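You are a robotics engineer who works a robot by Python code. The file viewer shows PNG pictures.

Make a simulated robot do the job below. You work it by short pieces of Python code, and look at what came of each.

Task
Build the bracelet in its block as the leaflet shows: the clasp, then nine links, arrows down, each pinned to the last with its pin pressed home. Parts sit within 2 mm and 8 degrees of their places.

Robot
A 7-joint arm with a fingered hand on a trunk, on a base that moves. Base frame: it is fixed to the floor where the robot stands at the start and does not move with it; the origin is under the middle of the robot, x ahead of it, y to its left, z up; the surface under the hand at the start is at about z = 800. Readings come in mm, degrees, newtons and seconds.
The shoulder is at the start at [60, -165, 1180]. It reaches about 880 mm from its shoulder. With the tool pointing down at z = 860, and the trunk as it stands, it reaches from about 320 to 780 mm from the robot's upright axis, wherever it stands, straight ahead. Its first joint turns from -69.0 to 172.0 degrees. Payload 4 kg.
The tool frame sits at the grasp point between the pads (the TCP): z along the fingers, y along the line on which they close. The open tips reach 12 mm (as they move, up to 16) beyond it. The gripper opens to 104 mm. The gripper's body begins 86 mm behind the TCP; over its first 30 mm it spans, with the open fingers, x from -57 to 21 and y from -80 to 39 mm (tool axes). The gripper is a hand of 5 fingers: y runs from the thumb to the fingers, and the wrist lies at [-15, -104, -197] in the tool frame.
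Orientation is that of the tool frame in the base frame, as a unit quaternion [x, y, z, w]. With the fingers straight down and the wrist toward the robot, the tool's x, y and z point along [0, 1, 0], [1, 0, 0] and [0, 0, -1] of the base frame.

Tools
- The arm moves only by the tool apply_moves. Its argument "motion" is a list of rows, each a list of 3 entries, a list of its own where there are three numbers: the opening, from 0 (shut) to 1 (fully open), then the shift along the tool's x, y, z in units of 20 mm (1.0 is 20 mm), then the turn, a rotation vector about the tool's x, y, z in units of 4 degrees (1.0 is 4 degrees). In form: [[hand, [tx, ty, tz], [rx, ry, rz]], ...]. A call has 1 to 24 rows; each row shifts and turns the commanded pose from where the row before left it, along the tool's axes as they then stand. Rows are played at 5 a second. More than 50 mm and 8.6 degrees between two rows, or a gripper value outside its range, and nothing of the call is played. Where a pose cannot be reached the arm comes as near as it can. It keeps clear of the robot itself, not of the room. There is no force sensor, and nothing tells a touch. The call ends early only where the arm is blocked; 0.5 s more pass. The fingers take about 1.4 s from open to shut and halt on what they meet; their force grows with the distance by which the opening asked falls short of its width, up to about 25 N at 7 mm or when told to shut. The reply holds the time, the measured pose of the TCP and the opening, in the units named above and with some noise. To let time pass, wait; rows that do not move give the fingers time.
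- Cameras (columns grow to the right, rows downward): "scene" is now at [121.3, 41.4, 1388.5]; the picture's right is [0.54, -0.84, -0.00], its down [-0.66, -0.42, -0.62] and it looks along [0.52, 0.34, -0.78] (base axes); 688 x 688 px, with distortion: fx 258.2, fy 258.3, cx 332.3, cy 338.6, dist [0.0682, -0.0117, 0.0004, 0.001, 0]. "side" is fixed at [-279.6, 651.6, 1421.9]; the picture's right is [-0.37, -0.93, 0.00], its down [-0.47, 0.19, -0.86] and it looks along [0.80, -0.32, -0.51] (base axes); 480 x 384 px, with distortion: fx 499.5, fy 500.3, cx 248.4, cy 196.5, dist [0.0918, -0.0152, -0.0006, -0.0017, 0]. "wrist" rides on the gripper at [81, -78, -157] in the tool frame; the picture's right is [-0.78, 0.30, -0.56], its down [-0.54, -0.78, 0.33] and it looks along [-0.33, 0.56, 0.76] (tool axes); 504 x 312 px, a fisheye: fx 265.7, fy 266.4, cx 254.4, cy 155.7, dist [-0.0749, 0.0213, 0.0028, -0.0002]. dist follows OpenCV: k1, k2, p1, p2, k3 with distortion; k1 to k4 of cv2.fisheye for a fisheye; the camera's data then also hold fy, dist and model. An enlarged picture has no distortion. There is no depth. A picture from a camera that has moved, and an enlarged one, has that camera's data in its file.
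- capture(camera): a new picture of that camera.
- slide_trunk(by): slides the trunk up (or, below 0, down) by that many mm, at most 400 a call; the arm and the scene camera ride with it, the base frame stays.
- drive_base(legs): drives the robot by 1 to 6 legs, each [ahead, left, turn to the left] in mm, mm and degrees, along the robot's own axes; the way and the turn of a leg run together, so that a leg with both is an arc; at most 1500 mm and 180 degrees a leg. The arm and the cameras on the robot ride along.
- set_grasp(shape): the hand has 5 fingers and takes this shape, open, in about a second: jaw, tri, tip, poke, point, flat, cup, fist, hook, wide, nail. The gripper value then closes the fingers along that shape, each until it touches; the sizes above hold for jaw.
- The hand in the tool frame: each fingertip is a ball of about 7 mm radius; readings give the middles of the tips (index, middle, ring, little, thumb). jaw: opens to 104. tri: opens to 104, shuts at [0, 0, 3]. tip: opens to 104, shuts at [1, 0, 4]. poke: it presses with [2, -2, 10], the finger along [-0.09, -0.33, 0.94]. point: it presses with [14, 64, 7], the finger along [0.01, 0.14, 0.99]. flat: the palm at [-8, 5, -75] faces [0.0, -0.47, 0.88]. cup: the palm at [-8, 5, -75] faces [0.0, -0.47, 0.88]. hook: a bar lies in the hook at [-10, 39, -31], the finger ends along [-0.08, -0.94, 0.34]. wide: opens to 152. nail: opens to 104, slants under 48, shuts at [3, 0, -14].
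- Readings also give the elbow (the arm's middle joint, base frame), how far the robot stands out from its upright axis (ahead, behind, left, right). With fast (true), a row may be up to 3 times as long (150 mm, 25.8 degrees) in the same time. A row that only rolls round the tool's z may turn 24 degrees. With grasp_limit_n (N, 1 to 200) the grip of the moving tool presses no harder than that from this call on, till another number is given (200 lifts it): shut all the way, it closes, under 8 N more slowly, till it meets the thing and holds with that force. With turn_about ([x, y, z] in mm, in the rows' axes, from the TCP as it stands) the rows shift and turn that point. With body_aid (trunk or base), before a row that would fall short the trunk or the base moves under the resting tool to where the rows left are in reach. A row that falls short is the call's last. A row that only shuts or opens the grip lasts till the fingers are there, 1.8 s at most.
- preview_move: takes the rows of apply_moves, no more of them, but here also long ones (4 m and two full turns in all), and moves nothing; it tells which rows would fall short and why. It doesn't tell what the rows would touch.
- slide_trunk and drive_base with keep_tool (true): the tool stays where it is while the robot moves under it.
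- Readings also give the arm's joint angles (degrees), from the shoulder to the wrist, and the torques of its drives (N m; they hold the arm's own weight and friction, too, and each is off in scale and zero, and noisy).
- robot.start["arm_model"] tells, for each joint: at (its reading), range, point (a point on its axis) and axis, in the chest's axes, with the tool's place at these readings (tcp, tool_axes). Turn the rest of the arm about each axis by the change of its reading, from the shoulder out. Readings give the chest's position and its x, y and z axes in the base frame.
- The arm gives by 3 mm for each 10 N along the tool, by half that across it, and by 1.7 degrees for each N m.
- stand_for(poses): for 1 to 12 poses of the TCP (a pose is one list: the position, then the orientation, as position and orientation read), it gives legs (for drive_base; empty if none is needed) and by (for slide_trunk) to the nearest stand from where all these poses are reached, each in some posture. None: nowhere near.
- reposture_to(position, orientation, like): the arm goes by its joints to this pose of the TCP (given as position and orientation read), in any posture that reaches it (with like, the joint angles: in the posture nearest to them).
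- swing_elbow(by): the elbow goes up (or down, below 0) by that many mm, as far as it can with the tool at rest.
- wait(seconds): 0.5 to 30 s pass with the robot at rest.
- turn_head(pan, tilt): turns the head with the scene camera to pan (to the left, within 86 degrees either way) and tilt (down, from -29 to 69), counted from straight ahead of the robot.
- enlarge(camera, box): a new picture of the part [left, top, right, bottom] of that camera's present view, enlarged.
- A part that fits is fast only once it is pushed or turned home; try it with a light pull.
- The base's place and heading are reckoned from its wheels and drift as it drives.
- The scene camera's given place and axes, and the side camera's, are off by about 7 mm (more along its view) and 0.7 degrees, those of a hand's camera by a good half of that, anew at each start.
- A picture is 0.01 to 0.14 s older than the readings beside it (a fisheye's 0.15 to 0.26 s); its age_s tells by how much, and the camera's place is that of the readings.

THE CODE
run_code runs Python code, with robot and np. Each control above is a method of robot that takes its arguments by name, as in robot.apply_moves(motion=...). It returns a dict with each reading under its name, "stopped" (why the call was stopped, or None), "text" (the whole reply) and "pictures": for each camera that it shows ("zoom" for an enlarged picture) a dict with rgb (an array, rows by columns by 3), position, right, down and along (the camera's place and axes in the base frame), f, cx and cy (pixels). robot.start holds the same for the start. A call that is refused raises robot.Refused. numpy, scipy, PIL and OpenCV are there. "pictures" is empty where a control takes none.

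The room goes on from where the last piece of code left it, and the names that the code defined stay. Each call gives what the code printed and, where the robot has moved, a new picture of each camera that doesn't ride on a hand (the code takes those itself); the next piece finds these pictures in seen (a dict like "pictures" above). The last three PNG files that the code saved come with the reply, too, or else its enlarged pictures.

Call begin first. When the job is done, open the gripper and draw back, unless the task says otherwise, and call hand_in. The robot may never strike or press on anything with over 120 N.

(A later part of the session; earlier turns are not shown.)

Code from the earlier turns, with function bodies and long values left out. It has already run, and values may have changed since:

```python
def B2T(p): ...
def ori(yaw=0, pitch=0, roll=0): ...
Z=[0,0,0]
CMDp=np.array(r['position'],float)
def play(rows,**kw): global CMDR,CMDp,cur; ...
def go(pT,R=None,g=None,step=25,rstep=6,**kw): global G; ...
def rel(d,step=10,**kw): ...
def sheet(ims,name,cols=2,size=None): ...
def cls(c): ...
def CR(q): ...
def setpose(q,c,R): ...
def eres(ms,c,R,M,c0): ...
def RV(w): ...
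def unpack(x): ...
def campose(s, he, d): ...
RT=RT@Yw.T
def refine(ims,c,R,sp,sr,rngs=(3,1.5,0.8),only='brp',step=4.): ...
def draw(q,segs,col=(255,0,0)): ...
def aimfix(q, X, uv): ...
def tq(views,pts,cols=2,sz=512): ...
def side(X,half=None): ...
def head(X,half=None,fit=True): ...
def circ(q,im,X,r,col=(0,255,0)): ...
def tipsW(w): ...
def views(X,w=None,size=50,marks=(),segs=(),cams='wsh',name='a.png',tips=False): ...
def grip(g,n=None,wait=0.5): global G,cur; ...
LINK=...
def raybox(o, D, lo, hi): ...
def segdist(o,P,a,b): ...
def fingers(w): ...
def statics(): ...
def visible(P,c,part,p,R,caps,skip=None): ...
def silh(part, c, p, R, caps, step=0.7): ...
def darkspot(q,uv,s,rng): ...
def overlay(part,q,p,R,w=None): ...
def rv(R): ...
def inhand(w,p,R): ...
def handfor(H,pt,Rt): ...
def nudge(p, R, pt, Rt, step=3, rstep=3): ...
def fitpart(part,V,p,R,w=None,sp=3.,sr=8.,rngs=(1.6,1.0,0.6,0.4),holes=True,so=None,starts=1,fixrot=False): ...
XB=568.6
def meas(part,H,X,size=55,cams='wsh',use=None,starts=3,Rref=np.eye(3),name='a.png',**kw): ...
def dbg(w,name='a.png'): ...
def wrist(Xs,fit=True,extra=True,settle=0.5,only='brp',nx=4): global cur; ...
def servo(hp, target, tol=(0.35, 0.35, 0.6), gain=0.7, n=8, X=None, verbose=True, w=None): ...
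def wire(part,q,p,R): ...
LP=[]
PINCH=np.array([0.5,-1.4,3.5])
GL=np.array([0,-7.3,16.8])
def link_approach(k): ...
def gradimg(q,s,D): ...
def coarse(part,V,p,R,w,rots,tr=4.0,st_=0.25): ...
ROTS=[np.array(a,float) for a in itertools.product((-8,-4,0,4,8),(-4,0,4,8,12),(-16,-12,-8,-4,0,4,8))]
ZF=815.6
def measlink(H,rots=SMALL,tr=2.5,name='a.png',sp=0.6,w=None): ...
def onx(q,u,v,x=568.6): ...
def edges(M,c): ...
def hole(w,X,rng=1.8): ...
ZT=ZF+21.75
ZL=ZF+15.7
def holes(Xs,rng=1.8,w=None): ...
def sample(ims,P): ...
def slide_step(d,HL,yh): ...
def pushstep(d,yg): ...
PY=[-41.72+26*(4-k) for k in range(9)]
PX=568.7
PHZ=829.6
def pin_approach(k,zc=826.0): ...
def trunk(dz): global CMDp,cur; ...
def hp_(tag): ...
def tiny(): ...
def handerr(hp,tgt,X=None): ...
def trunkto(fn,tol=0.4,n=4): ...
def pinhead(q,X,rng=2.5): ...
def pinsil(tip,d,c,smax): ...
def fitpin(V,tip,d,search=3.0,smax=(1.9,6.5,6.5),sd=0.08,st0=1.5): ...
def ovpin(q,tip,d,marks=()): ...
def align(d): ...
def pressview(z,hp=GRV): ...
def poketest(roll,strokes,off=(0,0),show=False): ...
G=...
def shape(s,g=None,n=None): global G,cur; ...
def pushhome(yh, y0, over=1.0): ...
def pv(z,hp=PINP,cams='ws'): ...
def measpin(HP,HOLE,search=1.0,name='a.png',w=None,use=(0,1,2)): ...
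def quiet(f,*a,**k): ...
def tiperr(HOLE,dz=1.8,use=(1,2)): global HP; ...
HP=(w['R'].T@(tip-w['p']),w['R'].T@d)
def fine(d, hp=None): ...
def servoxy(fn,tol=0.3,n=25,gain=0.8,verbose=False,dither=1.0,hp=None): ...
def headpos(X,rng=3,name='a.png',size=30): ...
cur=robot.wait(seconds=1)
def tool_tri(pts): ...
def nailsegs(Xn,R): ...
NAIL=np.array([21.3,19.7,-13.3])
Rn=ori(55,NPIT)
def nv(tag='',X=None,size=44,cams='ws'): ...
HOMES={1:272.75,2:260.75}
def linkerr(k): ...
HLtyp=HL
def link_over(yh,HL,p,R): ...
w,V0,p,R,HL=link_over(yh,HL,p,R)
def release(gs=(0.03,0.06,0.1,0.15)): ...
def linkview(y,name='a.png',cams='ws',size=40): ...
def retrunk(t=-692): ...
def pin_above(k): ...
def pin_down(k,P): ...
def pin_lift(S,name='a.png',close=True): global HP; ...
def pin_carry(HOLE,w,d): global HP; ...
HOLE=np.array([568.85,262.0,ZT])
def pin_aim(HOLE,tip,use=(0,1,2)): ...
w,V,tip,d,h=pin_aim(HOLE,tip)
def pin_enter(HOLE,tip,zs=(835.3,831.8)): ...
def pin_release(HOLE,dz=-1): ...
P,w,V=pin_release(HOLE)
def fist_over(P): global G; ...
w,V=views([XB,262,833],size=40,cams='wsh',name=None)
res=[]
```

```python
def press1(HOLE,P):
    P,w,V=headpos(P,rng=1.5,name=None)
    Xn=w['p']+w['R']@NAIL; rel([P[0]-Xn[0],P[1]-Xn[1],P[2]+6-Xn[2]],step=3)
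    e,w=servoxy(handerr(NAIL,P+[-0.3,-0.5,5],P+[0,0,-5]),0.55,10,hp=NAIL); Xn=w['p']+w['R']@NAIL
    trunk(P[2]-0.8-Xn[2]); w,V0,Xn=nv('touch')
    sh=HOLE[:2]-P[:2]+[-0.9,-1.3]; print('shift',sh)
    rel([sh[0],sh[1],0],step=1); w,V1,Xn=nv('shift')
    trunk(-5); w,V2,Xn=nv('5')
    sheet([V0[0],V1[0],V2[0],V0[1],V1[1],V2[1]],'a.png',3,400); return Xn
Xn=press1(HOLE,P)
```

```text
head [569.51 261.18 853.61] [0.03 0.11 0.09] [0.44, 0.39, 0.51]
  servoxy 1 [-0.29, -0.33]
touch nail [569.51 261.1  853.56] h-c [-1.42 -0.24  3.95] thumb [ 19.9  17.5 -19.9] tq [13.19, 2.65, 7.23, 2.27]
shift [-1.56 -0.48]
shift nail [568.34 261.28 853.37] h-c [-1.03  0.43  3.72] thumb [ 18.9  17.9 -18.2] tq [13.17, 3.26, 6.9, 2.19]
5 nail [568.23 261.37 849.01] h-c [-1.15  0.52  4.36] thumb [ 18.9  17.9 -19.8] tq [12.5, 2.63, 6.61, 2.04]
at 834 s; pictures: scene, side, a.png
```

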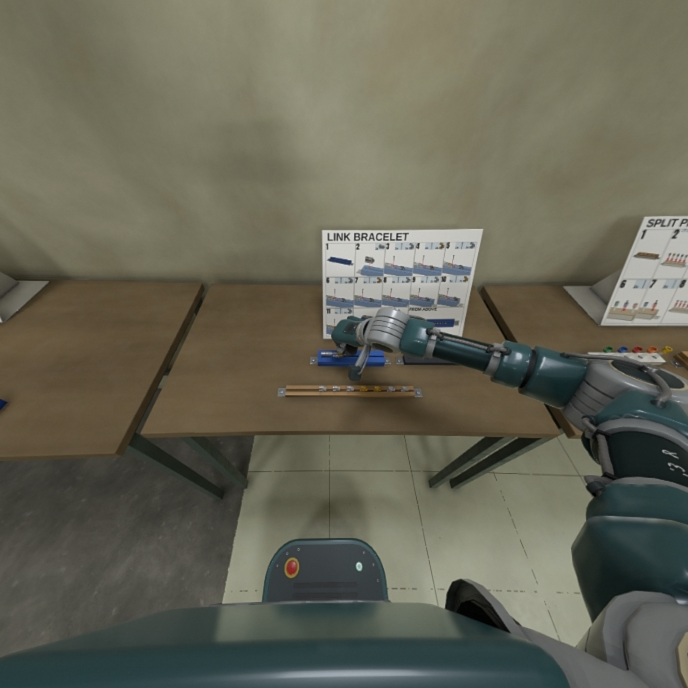

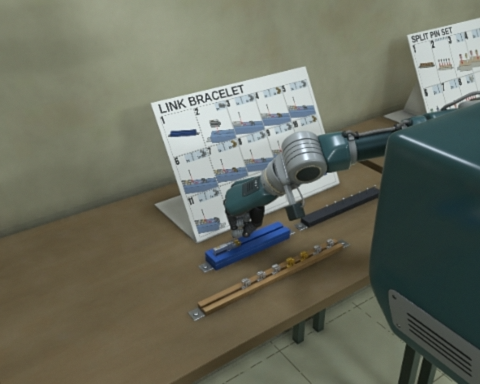

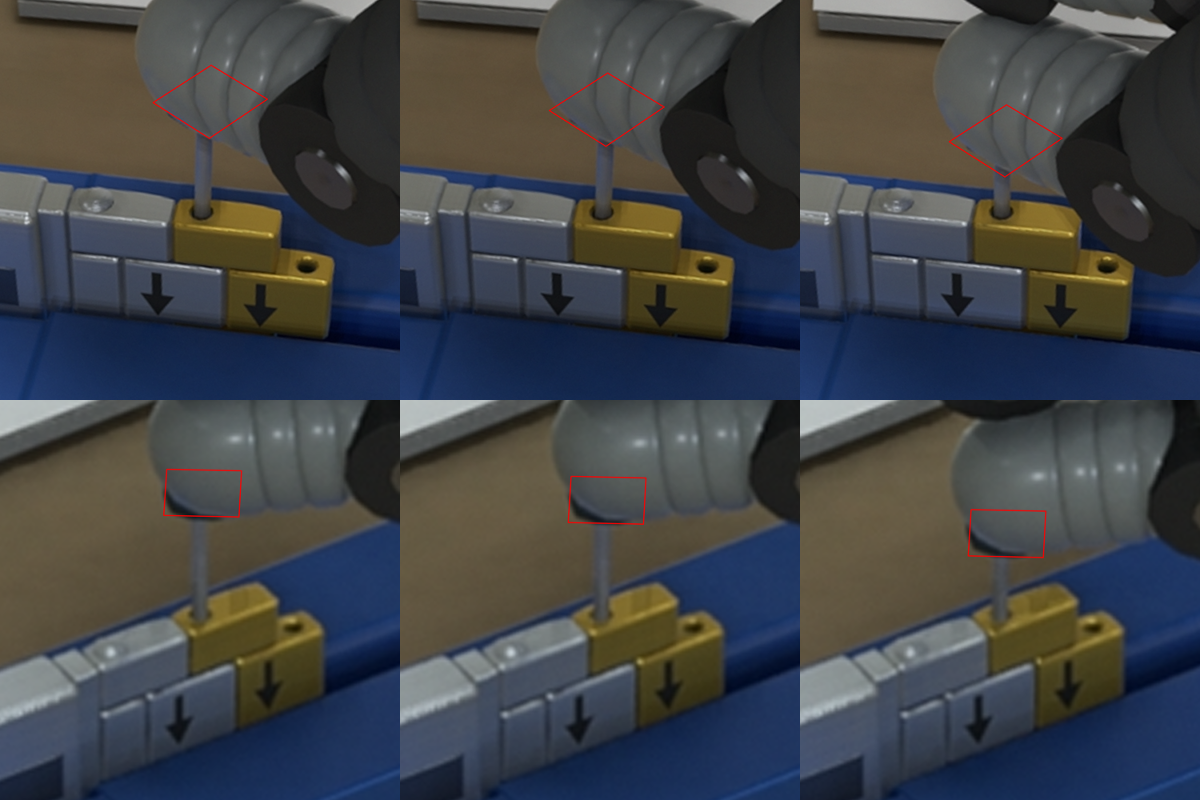

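```python
def press2(HOLE,Xn,give0=3.3):
    fr=[]
    for i in range(8):
        trunk(-4); w=wrist([HOLE+[0,0,3]]); Xn=w['p']+w['R']@NAIL; gv=(w['p']-w['cmd'])[2]-give0
        print('nail',Xn,'give %.1f'%gv,w['tips'][4],cur['joint torques'][0])
        if Xn[2]<836.6 or gv>7.5: break
    w,V0=views(HOLE+[0,0,2],w=w,size=40,cams='ws',name=None)
    trunk(28)
    w,V=views(HOLE+[0,0,-3],size=34,cams='ws',name=None); print('mid hole',hole(w,np.array([XB,HOLE[1]-12.2,ZL]),1.5))
    sheet(V0+V,'a.png',2,480); return w
w=press2(HOLE,Xn)
```

```text
nail [567.64 260.83 845.46] give 1.4 [ 18.9  17.9 -19.8] 12.33
nail [567.46 261.48 843.79] give 3.6 [ 19.5  18.7 -20.5] 10.87
nail [567.7  261.23 839.27] give 3.1 [ 19.5  18.1 -18.7] 10.69
nail [567.51 261.01 836.95] give 4.7 [ 19.1  17.3 -19.8] 10.19
nail [567.77 260.99 836.53] give 8.1 [ 19.4  19.1 -21.1] 7.59
mid hole [568.41 248.85 831.3 ]
at 842 s; pictures: scene, side, a.png
```

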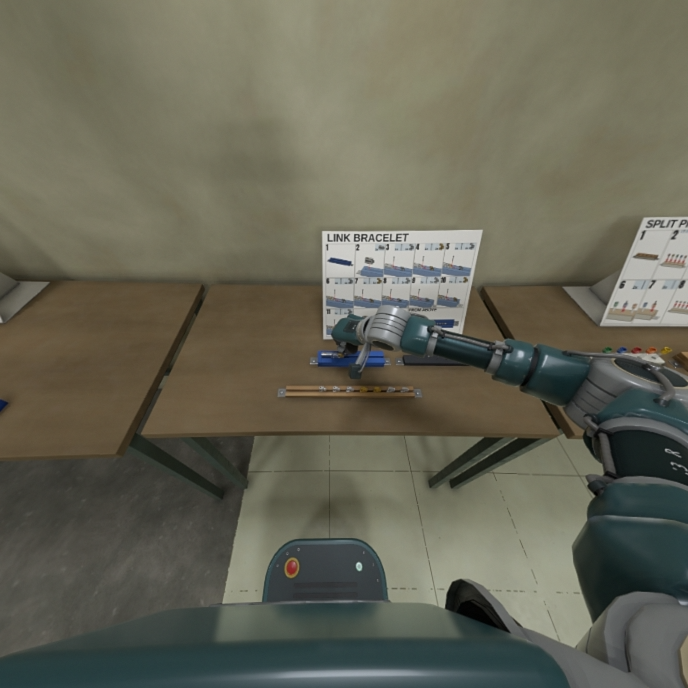

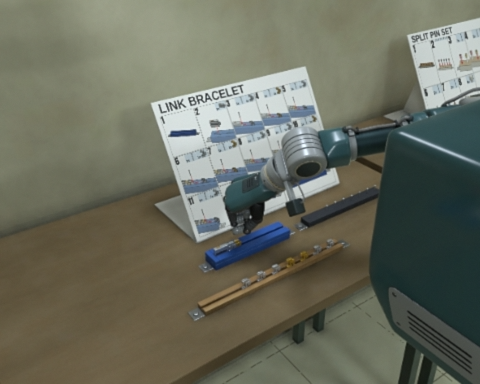

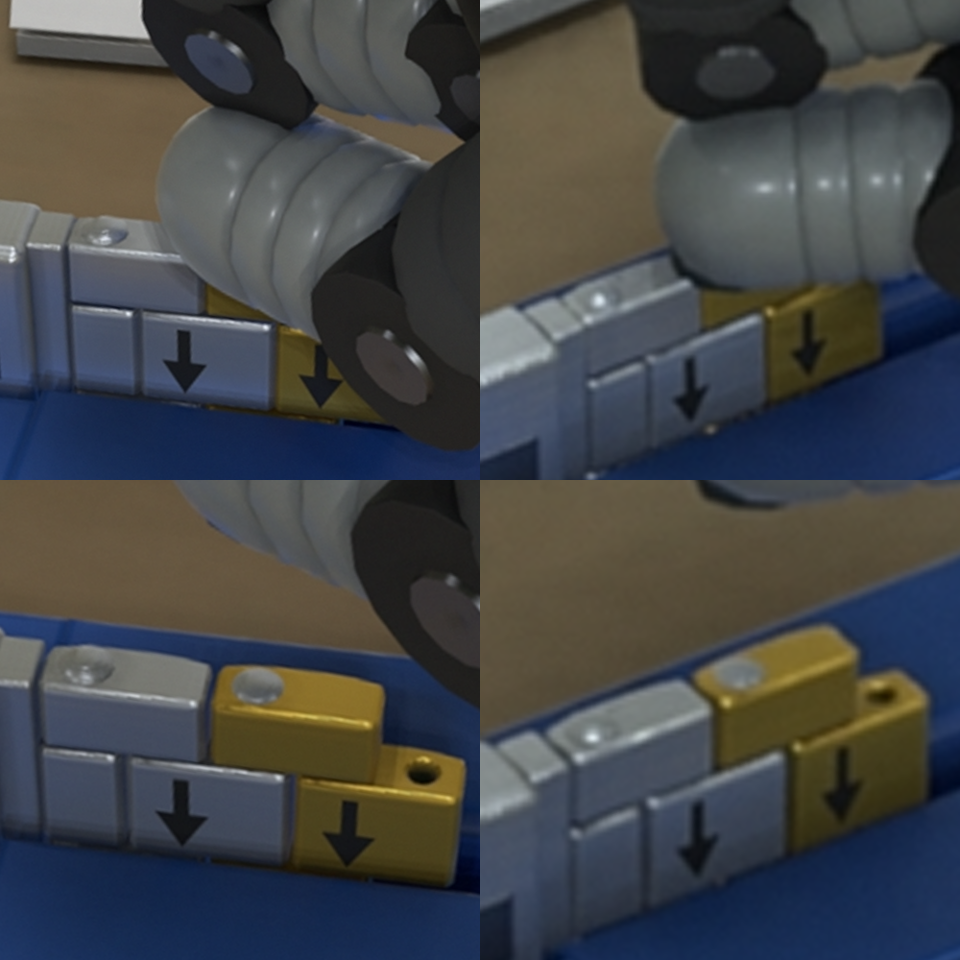

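```python
def link_fetch(k,yh):
    global HL
    if cur['shape']!='tip':
        rel([0,0,28],step=10); retrunk(); c=B2T(CMDp); go([c[0]-30,c[1],max(c[2],890)],ori(0),step=25,rstep=6); shape('tip',0.17)
    tgt=np.array([468.65,LP[k][1],806.8])+GL; Rh=ori(0); hp=tgt-RT.T@Rh@PINCH
    go(hp+[0,0,42],Rh,g=0.17,step=25); go(hp+[0,0,6],step=8)
    fn=linkerr(k)
    for i in range(6):
        e,(w,q,p)=fn(); print('e',e,p,w['inf']['n'])
        if abs(e).max()<0.75: break
        rel(e*0.85,step=3)
    im0=overlay(LINK,q,p,np.eye(3),w)
    if abs(e).max()>1.3 or np.abs(p-[468.65,LP[k][1],806.8]).max()>2.5: sheet([im0],'a.png',1,500); raise RuntimeError('not centred')
    grip(0,5,0.6)
    rel([0,0,8],step=4); rel([0,0,34],step=10)
    hp,Rh=handfor(HLtyp,[XB,yh-13,ZF+22],np.eye(3))
    go(hp+[0,0,12],Rh,step=15); go(hp,step=6)
    w,V,p,R,HL=measlink(HLtyp,rots=ROTS,tr=3.0,name=None); print(w['tips'][[0,4]].ravel())
    sheet([im0]+[overlay(LINK,q,p,R,w) for q in V],'a.png',3,420); return p,R
yh=HOMES[3]=248.85
p,R=link_fetch(2,yh)
```

```text
e [ 3.28  0.23 -8.2 ] [468.26 309.37 806.8 ] 155
e [-0.37 -0.04 -2.7 ] [468.26 309.38 806.8 ] 152
e [ 1.06  0.64 -0.57] [468.47 309.16 806.8 ] 152
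e [-1.19 -0.3   0.03] [468.26 309.38 806.8 ] 151
e [ 0.26 -0.62  0.28] [468.47 309.16 806.8 ] 151
link [567.74 232.6  842.04] [0.02 0.87 1.29] inl 84 [52, 65] pinch [-0.49 -6.57 16.31] rot in hand [ 4.82 -1.14 -4.64] cam 236 0.18
[ 0.6  6.7  4.4  0.2 -9.   2.9]
at 866 s; pictures: scene, side, a.png
```

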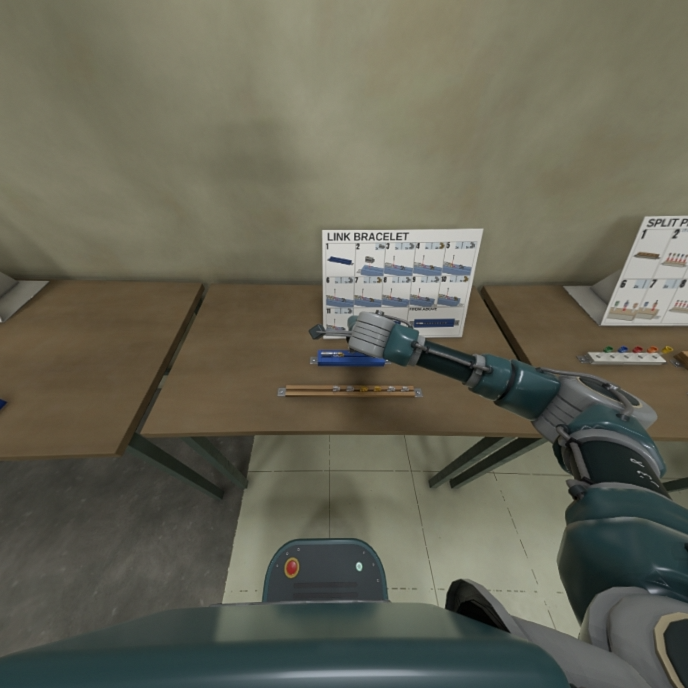

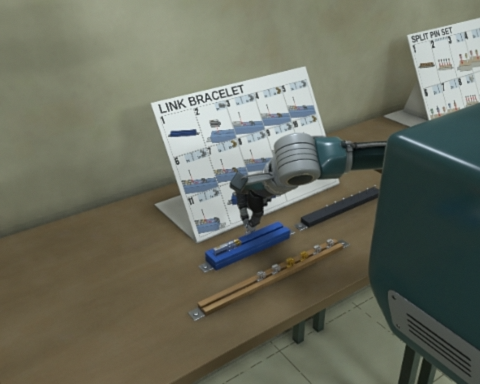

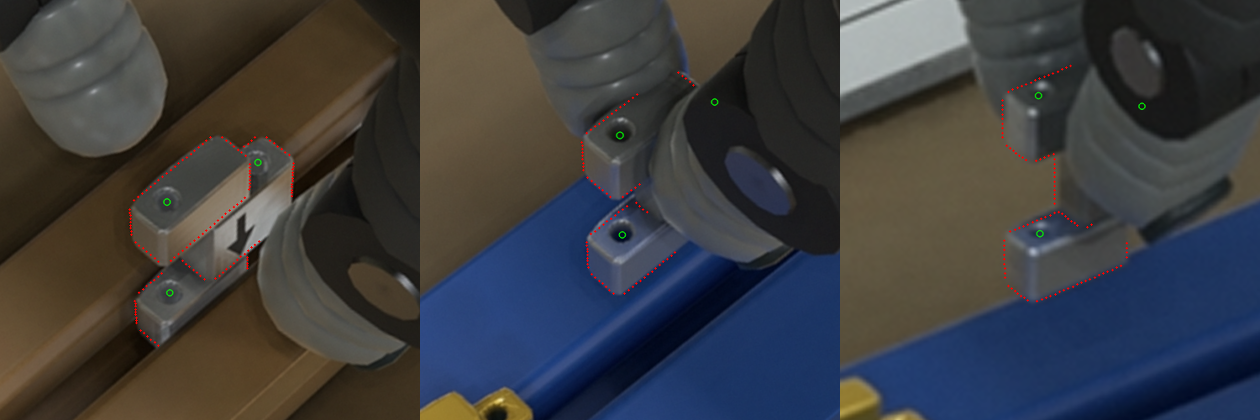

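```python
def link_place(yh,p,R):
    global HL
    w,V0,p,R,HL=link_over(yh,HL,p,R); a=[overlay(LINK,q,p,R,w) for q in V0]
    if abs(p[0]-XB)>0.8 or np.abs(rv(R)).max()>3: sheet(a,'a.png',2,450); raise RuntimeError('not lined up')
    trunk(819-p[2]); w=wrist([p+[0,0,3]]); p=w['p']+w['R']@HL[0]; print(p,w['p']-w['cmd'])
    if p[2]>820.3: sheet(a,'a.png',2,450); raise RuntimeError('held up')
    trunk(ZF+0.5-p[2]); release(); rel([0,0,8],step=4); rel([0,0,12],step=6)
    w,V,p,R,h=linkview(p[1],name=None); sheet(a+[overlay(LINK,q,p,R,w) for q in V],'a.png',2,420); return p,R
p,R=link_place(yh,p,R)
```

```text
link [569.07 239.57 826.77] [ 0.88 -1.94  1.02] inl 84 [51, 62] pinch [-0.22 -6.69 16.18] rot in hand [ 2.8  -0.22 -5.59] cam 174 0.17
[568.78 238.97 819.18] [-1.85  0.01  2.75]
link [568.46 238.71 815.91] [ 0.24  0.45 -0.05] 64 [34, 55] top hole [568.58 238.67 837.66]
at 878 s; pictures: scene, side, a.png
```

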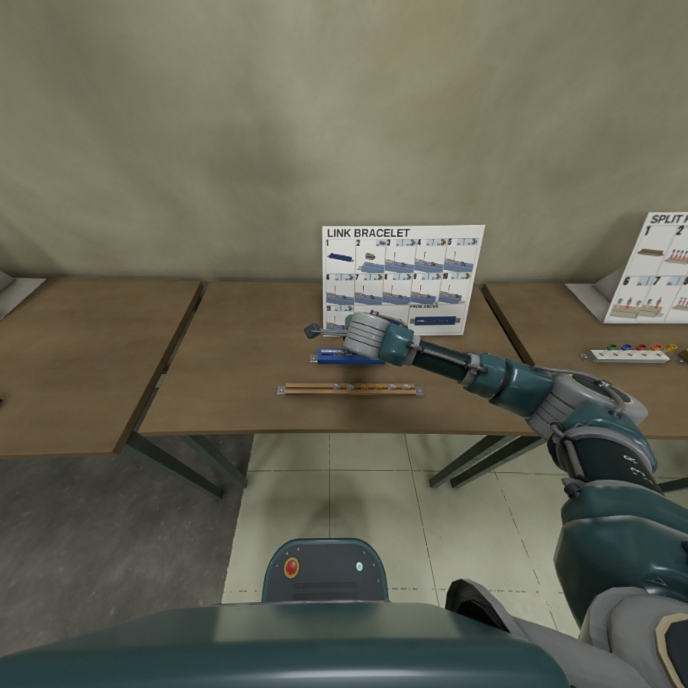

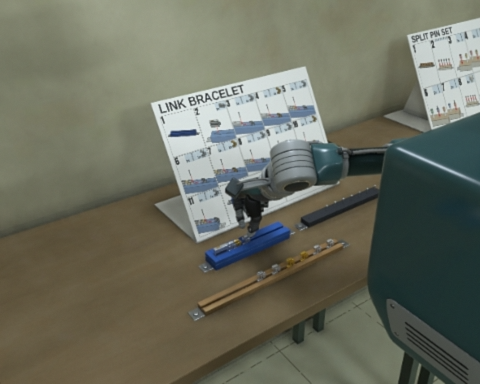

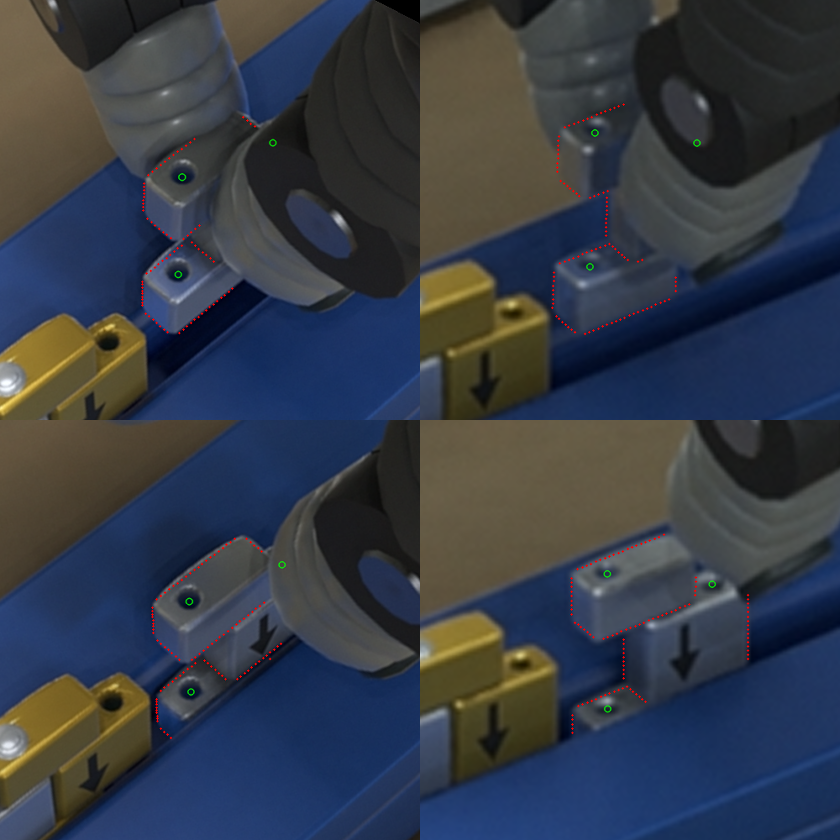

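```python
def link_push(yh,p,over=0.1):
    pushhome(yh,p[1],over=over)
    w,V,p,R,h=linkview(yh); hs=holes([[XB,p[1],ZT],[XB,p[1]-12,ZL]],1.2,w)[1]; print(hs); return p,hs
p,hs=link_push(yh,p)
```

```text
pushed to [568.18 228.1  833.08] mid hole [568.15 238.06 831.3 ] [ 2.2  3.1  3.7  0.2 -7.1  3. ]
link [567.95 249.61 815.71] [0.01 1.15 1.45] 94 [64, 70] top hole [568.33 249.65 837.45]
[array([568.39, 249.68, 837.35]), array([568.16, 237.98, 831.3 ])]
at 890 s; pictures: scene, side, a.png
```

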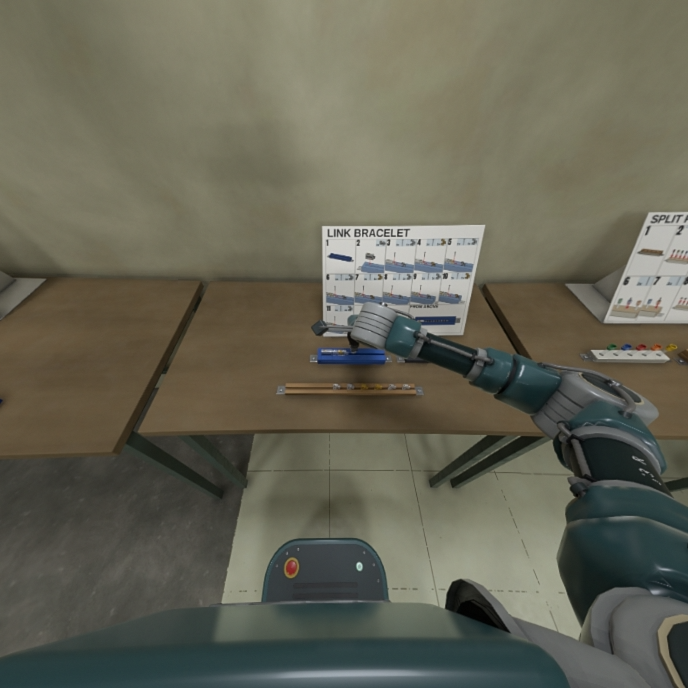

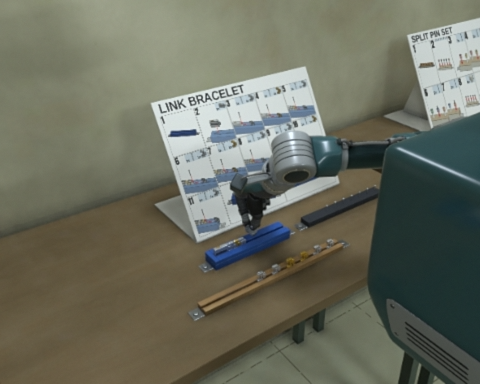

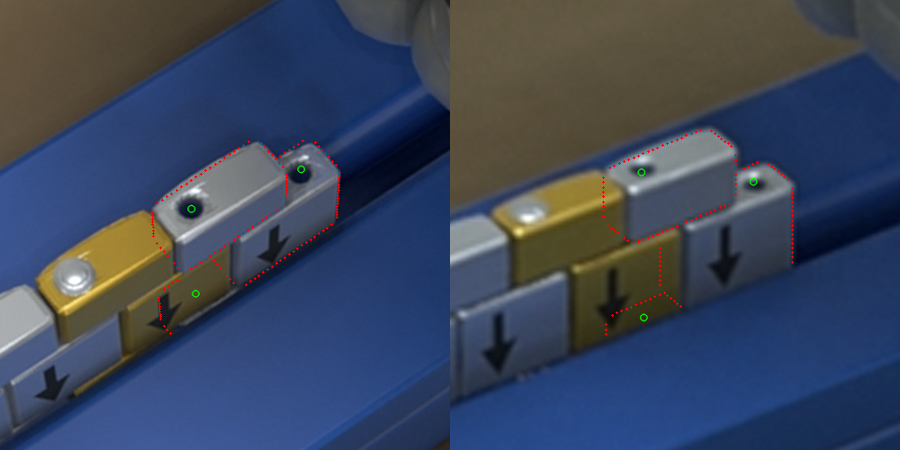

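```python
HOLE=np.array([hs[0][0],hs[0][1],ZT])
def tipgap(t=None):
    t=np.array(cur['fingertips']) if t is None else t; return np.linalg.norm(t[0]-t[4])
def pin_fetch(k):
    P,w,V=pin_above(k)
    if np.abs(P-[PX,PY[k],PHZ]).max()>1.8: raise RuntimeError('head?')
    S,w=pin_down(k,P)
    grip(0,2,0); print('gap',tipgap())
    w,V2=views(S,size=26,cams='wsh',name=None); print('gap',tipgap())
    if tipgap()<13.2: sheet(V2,'a.png',3,400); raise RuntimeError('pin not between')
    w,V,tip,d=pin_lift(S,close=False,name=None)
    sheet(V2+[ovpin(q,tip,d) for q in V],'a.png',3,380); return w,V,tip,d
w,V,tip,d=pin_fetch(2)
```

```text
head [568.46  10.3  829.58] [0.05 0.14 0.17] [0.39, 0.77, 0.86]
  servoxy 1 [0.22, -0.28]
  servoxy 1 [0.25, -0.23]
e [ 0.25 -0.23  0.02]
gap 13.532183859229816
gap 13.532183859229816
pred [568.73  10.53 824.96] tip [568.38  11.02 825.53] [-0.32  0.89] [9.3, 25.2, 29.8] HP (array([ 1.24, -3.32, 18.1 ]), array([ 0.01,  0.14, -0.99])) [ 1.7  4.8  3.7 -0.6 -8.3  2.4]
at 904 s; pictures: scene, side, a.png
```

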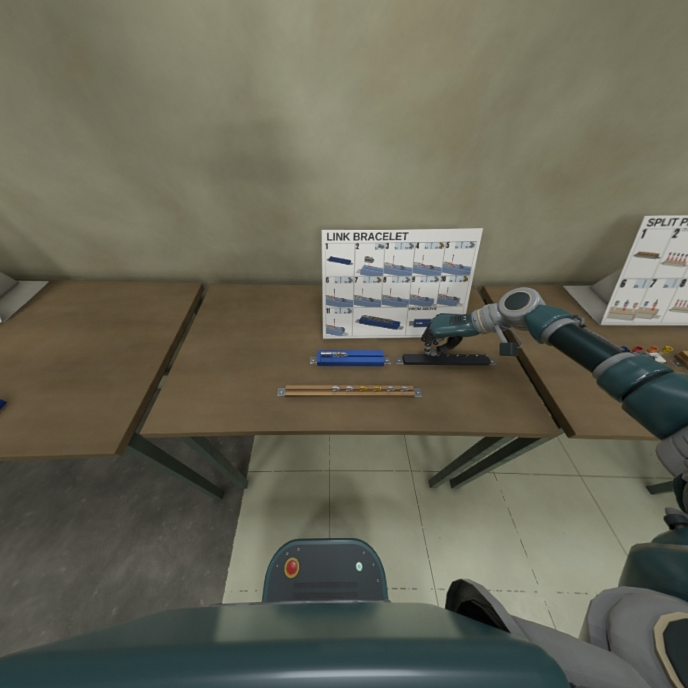

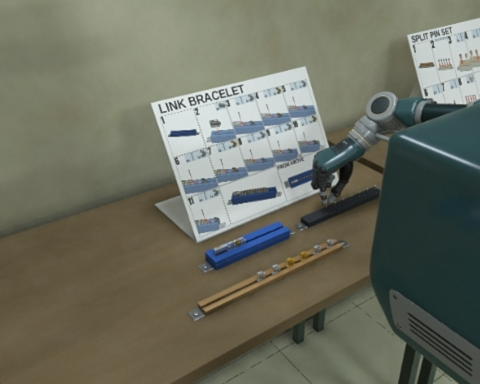

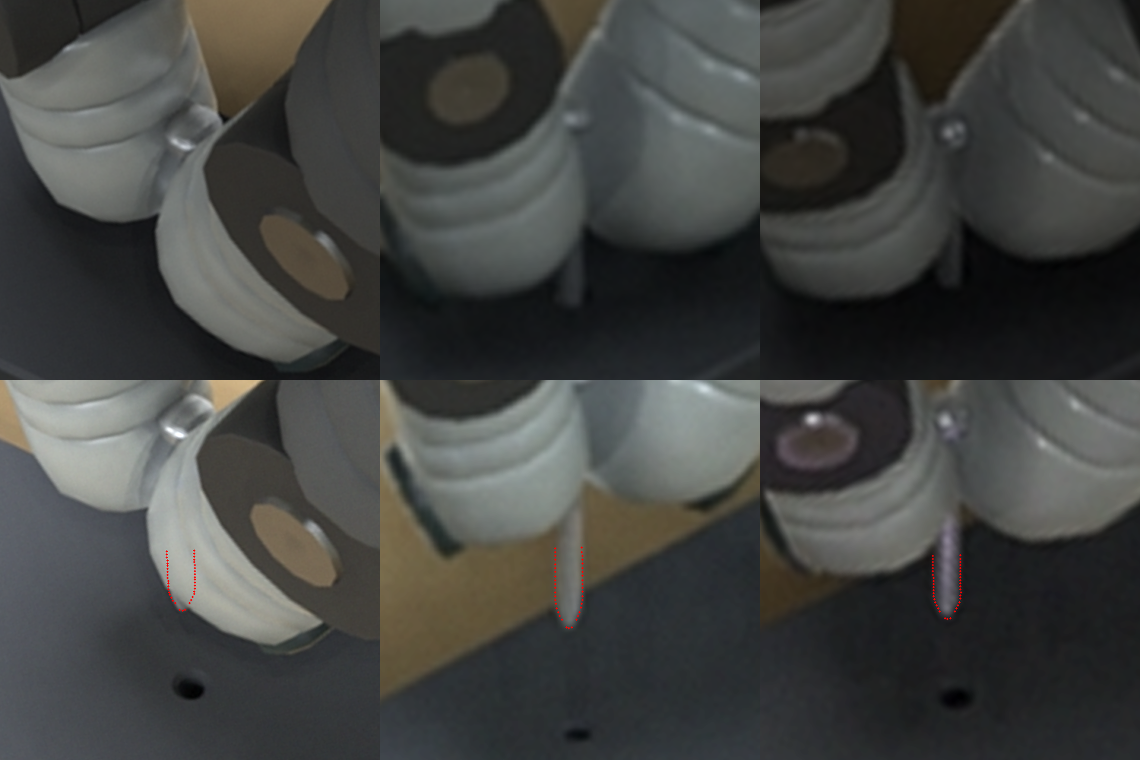

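```python
def pin_bring(w,d):
    global HOLE
    w,V,tip,d,h=pin_carry(HOLE,w,d)
    if h is not None and np.linalg.norm(h-HOLE)<0.9: HOLE=0.3*HOLE+0.7*h
    if tipgap()<12: print('gap small',tipgap())
    return pin_aim(HOLE,tip)
w,V,tip,d,h=pin_bring(w,d)
```

```text
pred [567.89 249.86 841.88] fit [567.68 249.81 842.05] [ 0.74 -2.17] [7.4, 21.7, 25.9] hole [568.42 249.88 837.35] cam 197 0.36
(array([ 1.41, -3.42, 17.92]), array([-0.02,  0.09, -1.  ])) [ 1.7  4.8  3.7 -0.6 -8.3  2.4]
  servoxy 5 [0.12, 0.04]
tip [568.29 249.78 840.43] [ 0.48 -1.75] hole [568.4  249.91 837.35] HP [ 1.27 -3.47 18.08] [ 1.7  4.8  3.7 -0.6 -8.3  2.4]
at 914 s; pictures: scene, side, a.png
```

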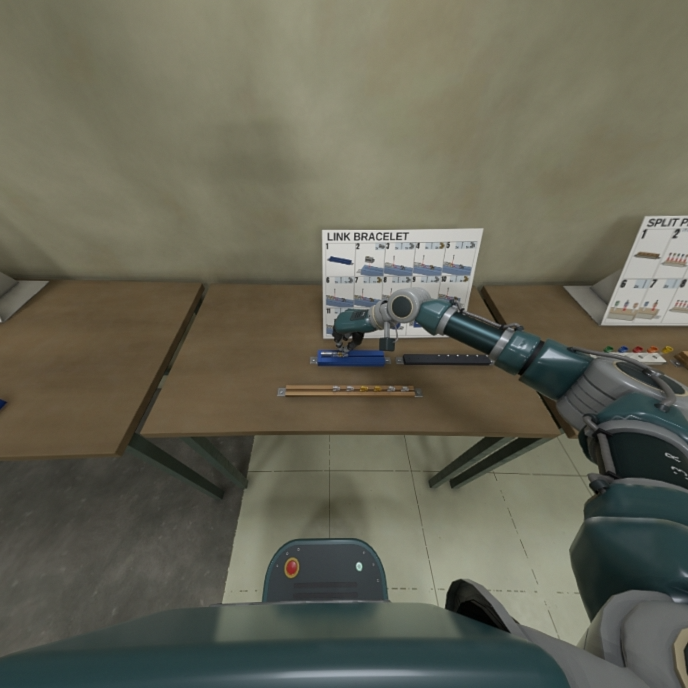

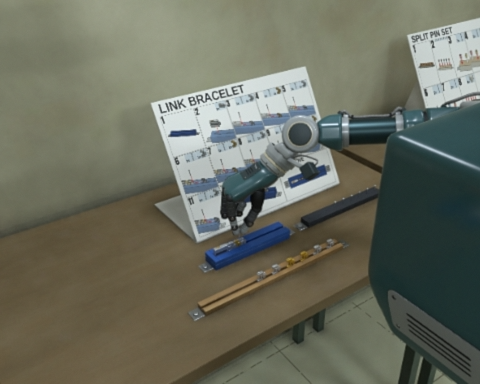

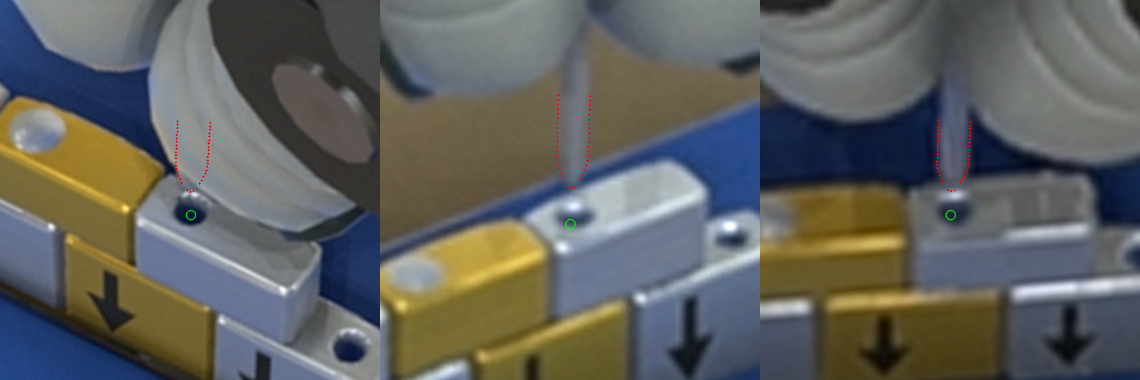

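```python
w,t=pin_enter(HOLE,tip)
```

```text
[568.43 249.68 835.65] [-0.02 -0.19  4.04] [ 1.7  4.8  3.7 -0.6 -8.3  2.4]
[568.51 249.82 831.77] [ 0.08 -0.04  4.01] [ 1.7  4.8  3.7 -0.6 -8.3  2.4]
at 916 s; pictures: scene, side, a.png
```

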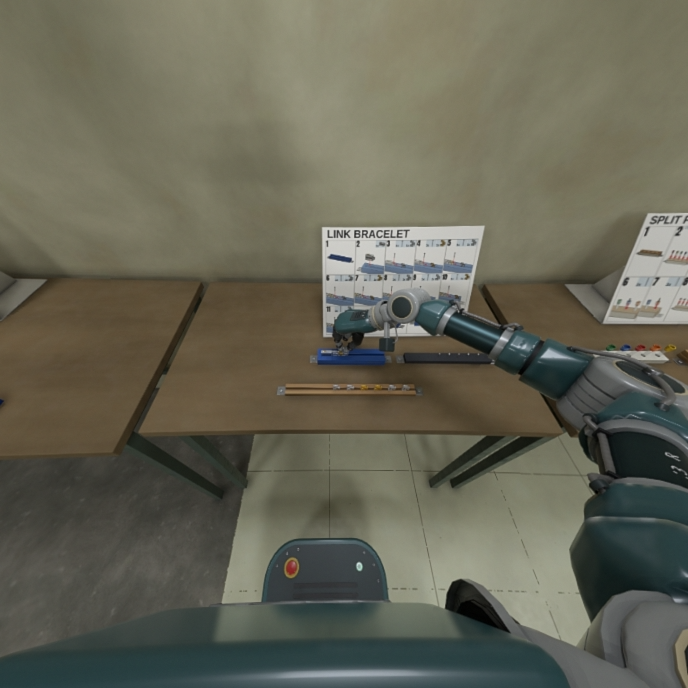

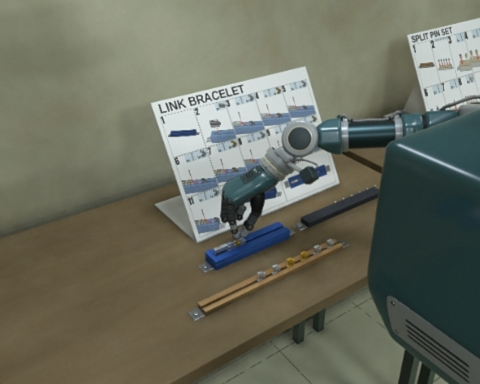

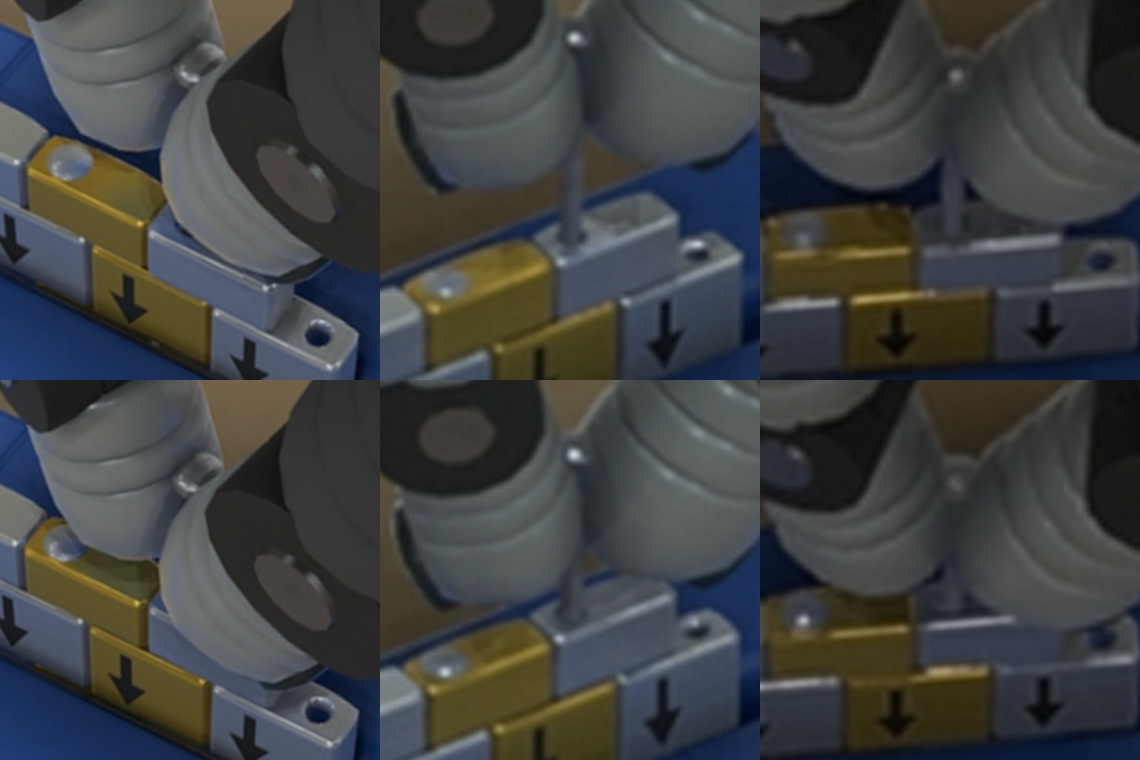

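```python
def pin_start(HOLE):
    P,w,V=pin_release(HOLE,-0.5)
    if np.hypot(*(P-HOLE)[:2])>2.2 or not 849<P[2]<855: raise RuntimeError('pin head off')
    fist_over(P); return press1(HOLE,P)
Xn=pin_start(HOLE)
```

```text
head [568.21 249.02 853.68] [0.14 0.14 0.03] [0.45, 0.46, 0.77]
head [568.41 249.06 853.52] [0.15 0.12 0.11] [0.44, 0.38, 0.55]
  servoxy 2 [0.08, -0.48]
touch nail [567.85 248.32 852.92] h-c [-0.1  -0.77  4.33] thumb [ 19.4  17.8 -19.5] tq [12.98, 2.98, 7.41, 2.36]
shift [-0.9  -0.54]
shift nail [566.66 248.69 852.8 ] h-c [-0.39  0.14  4.19] thumb [ 18.7  17.8 -19.7] tq [13.04, 3.75, 6.89, 2.19]
5 nail [566.64 248.73 847.59] h-c [-0.42  0.19  3.93] thumb [ 18.9  18.7 -20.3] tq [12.44, 2.88, 6.75, 2.2]
at 935 s; pictures: scene, side, a.png
```

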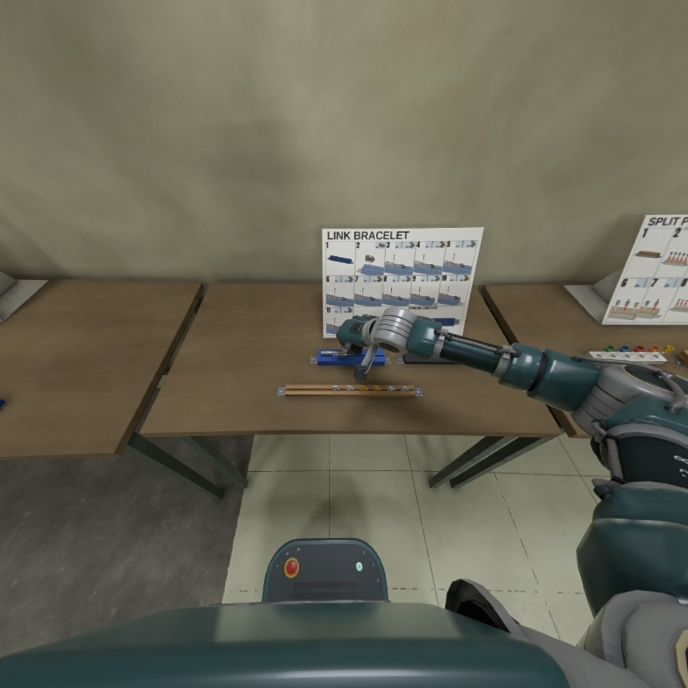

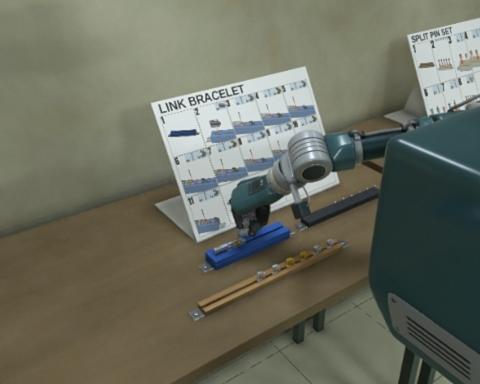

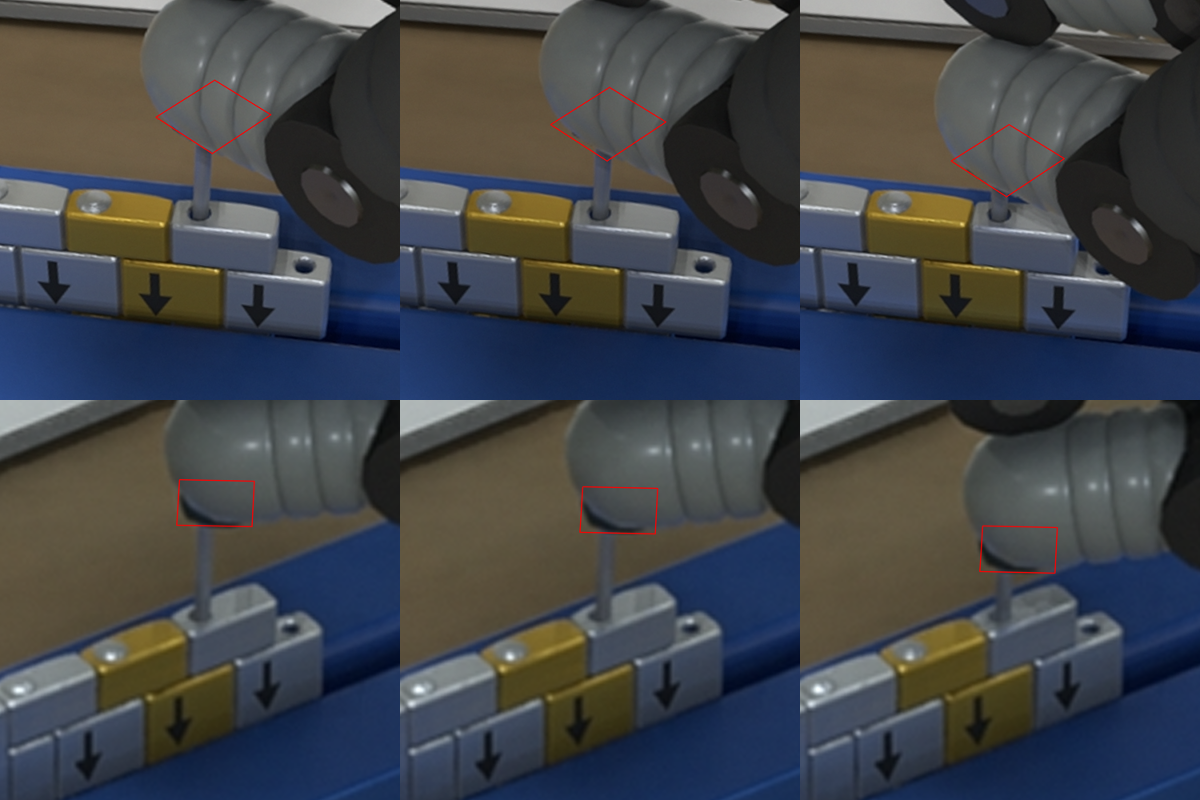

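```python
w=press2(HOLE,Xn)
```

```text
nail [566.49 249.15 843.98] give 1.0 [ 19.1  18.  -20.2] 12.16
nail [566.9  249.3  842.51] give 3.5 [ 18.8  18.3 -20.5] 10.2
nail [566.49 249.38 837.89] give 2.9 [ 20.2  18.  -19.2] 10.49
nail [566.8  249.23 835.9 ] give 4.8 [ 18.9  17.7 -21.1] 9.53
mid hole [568.23 236.47 831.3 ]
at 942 s; pictures: scene, side, a.png
```

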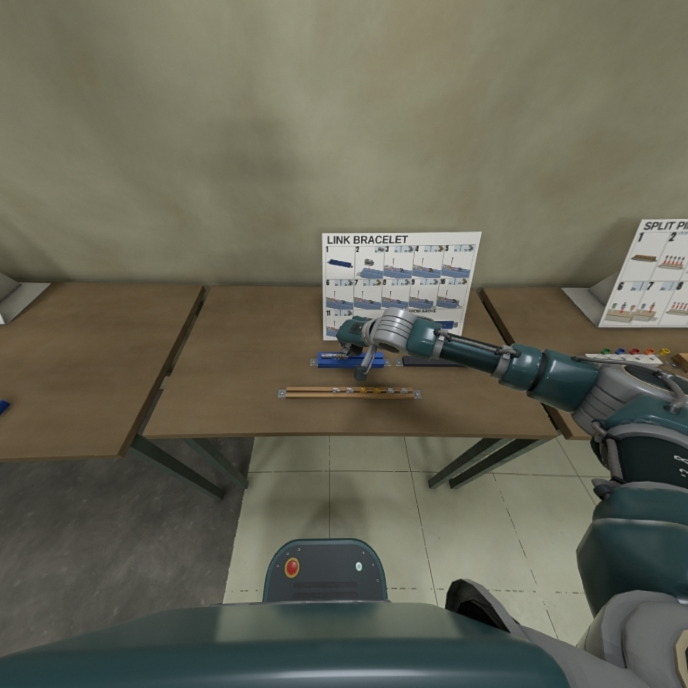

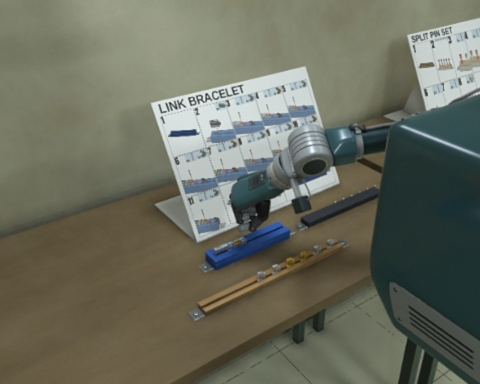

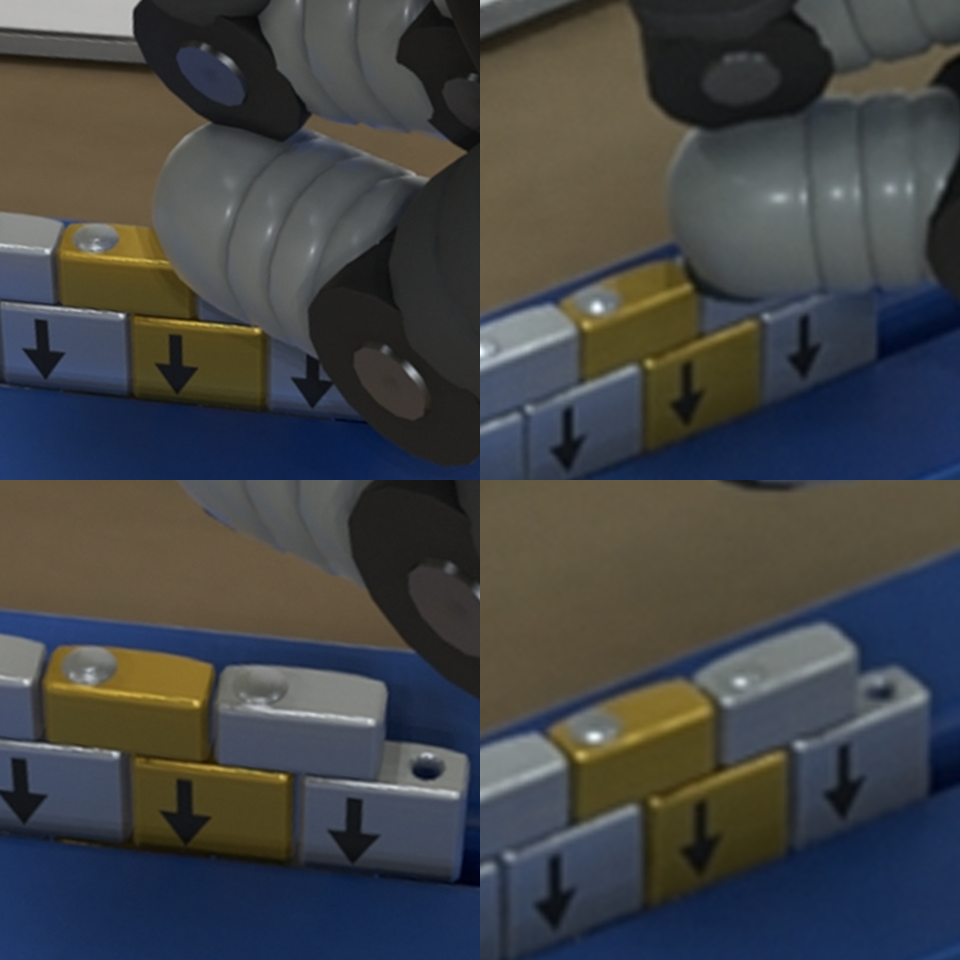

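```python
yh=HOMES[4]=236.6
p,R=link_fetch(3,yh)
```

```text
e [ 1.84 -0.91 -8.37] [468.47 274.06 806.8 ] 200
e [ 0.32  0.35 -1.04] [468.44 274.45 806.8 ] 186
e [-0.62  0.19 -0.78] [468.44 274.45 806.8 ] 190
e [-0.5   0.06 -0.43] [468.44 274.46 806.8 ] 189
link [566.9  223.37 841.62] [ 0.69 -2.04  0.25] inl 82 [46, 61] pinch [ 1.86 -8.3  17.21] rot in hand [ 1.95 -0.28 -3.57] cam 289 0.21
[  2.5   3.5   4.4   1.6 -10.5   3.2]
at 963 s; pictures: scene, side, a.png
```

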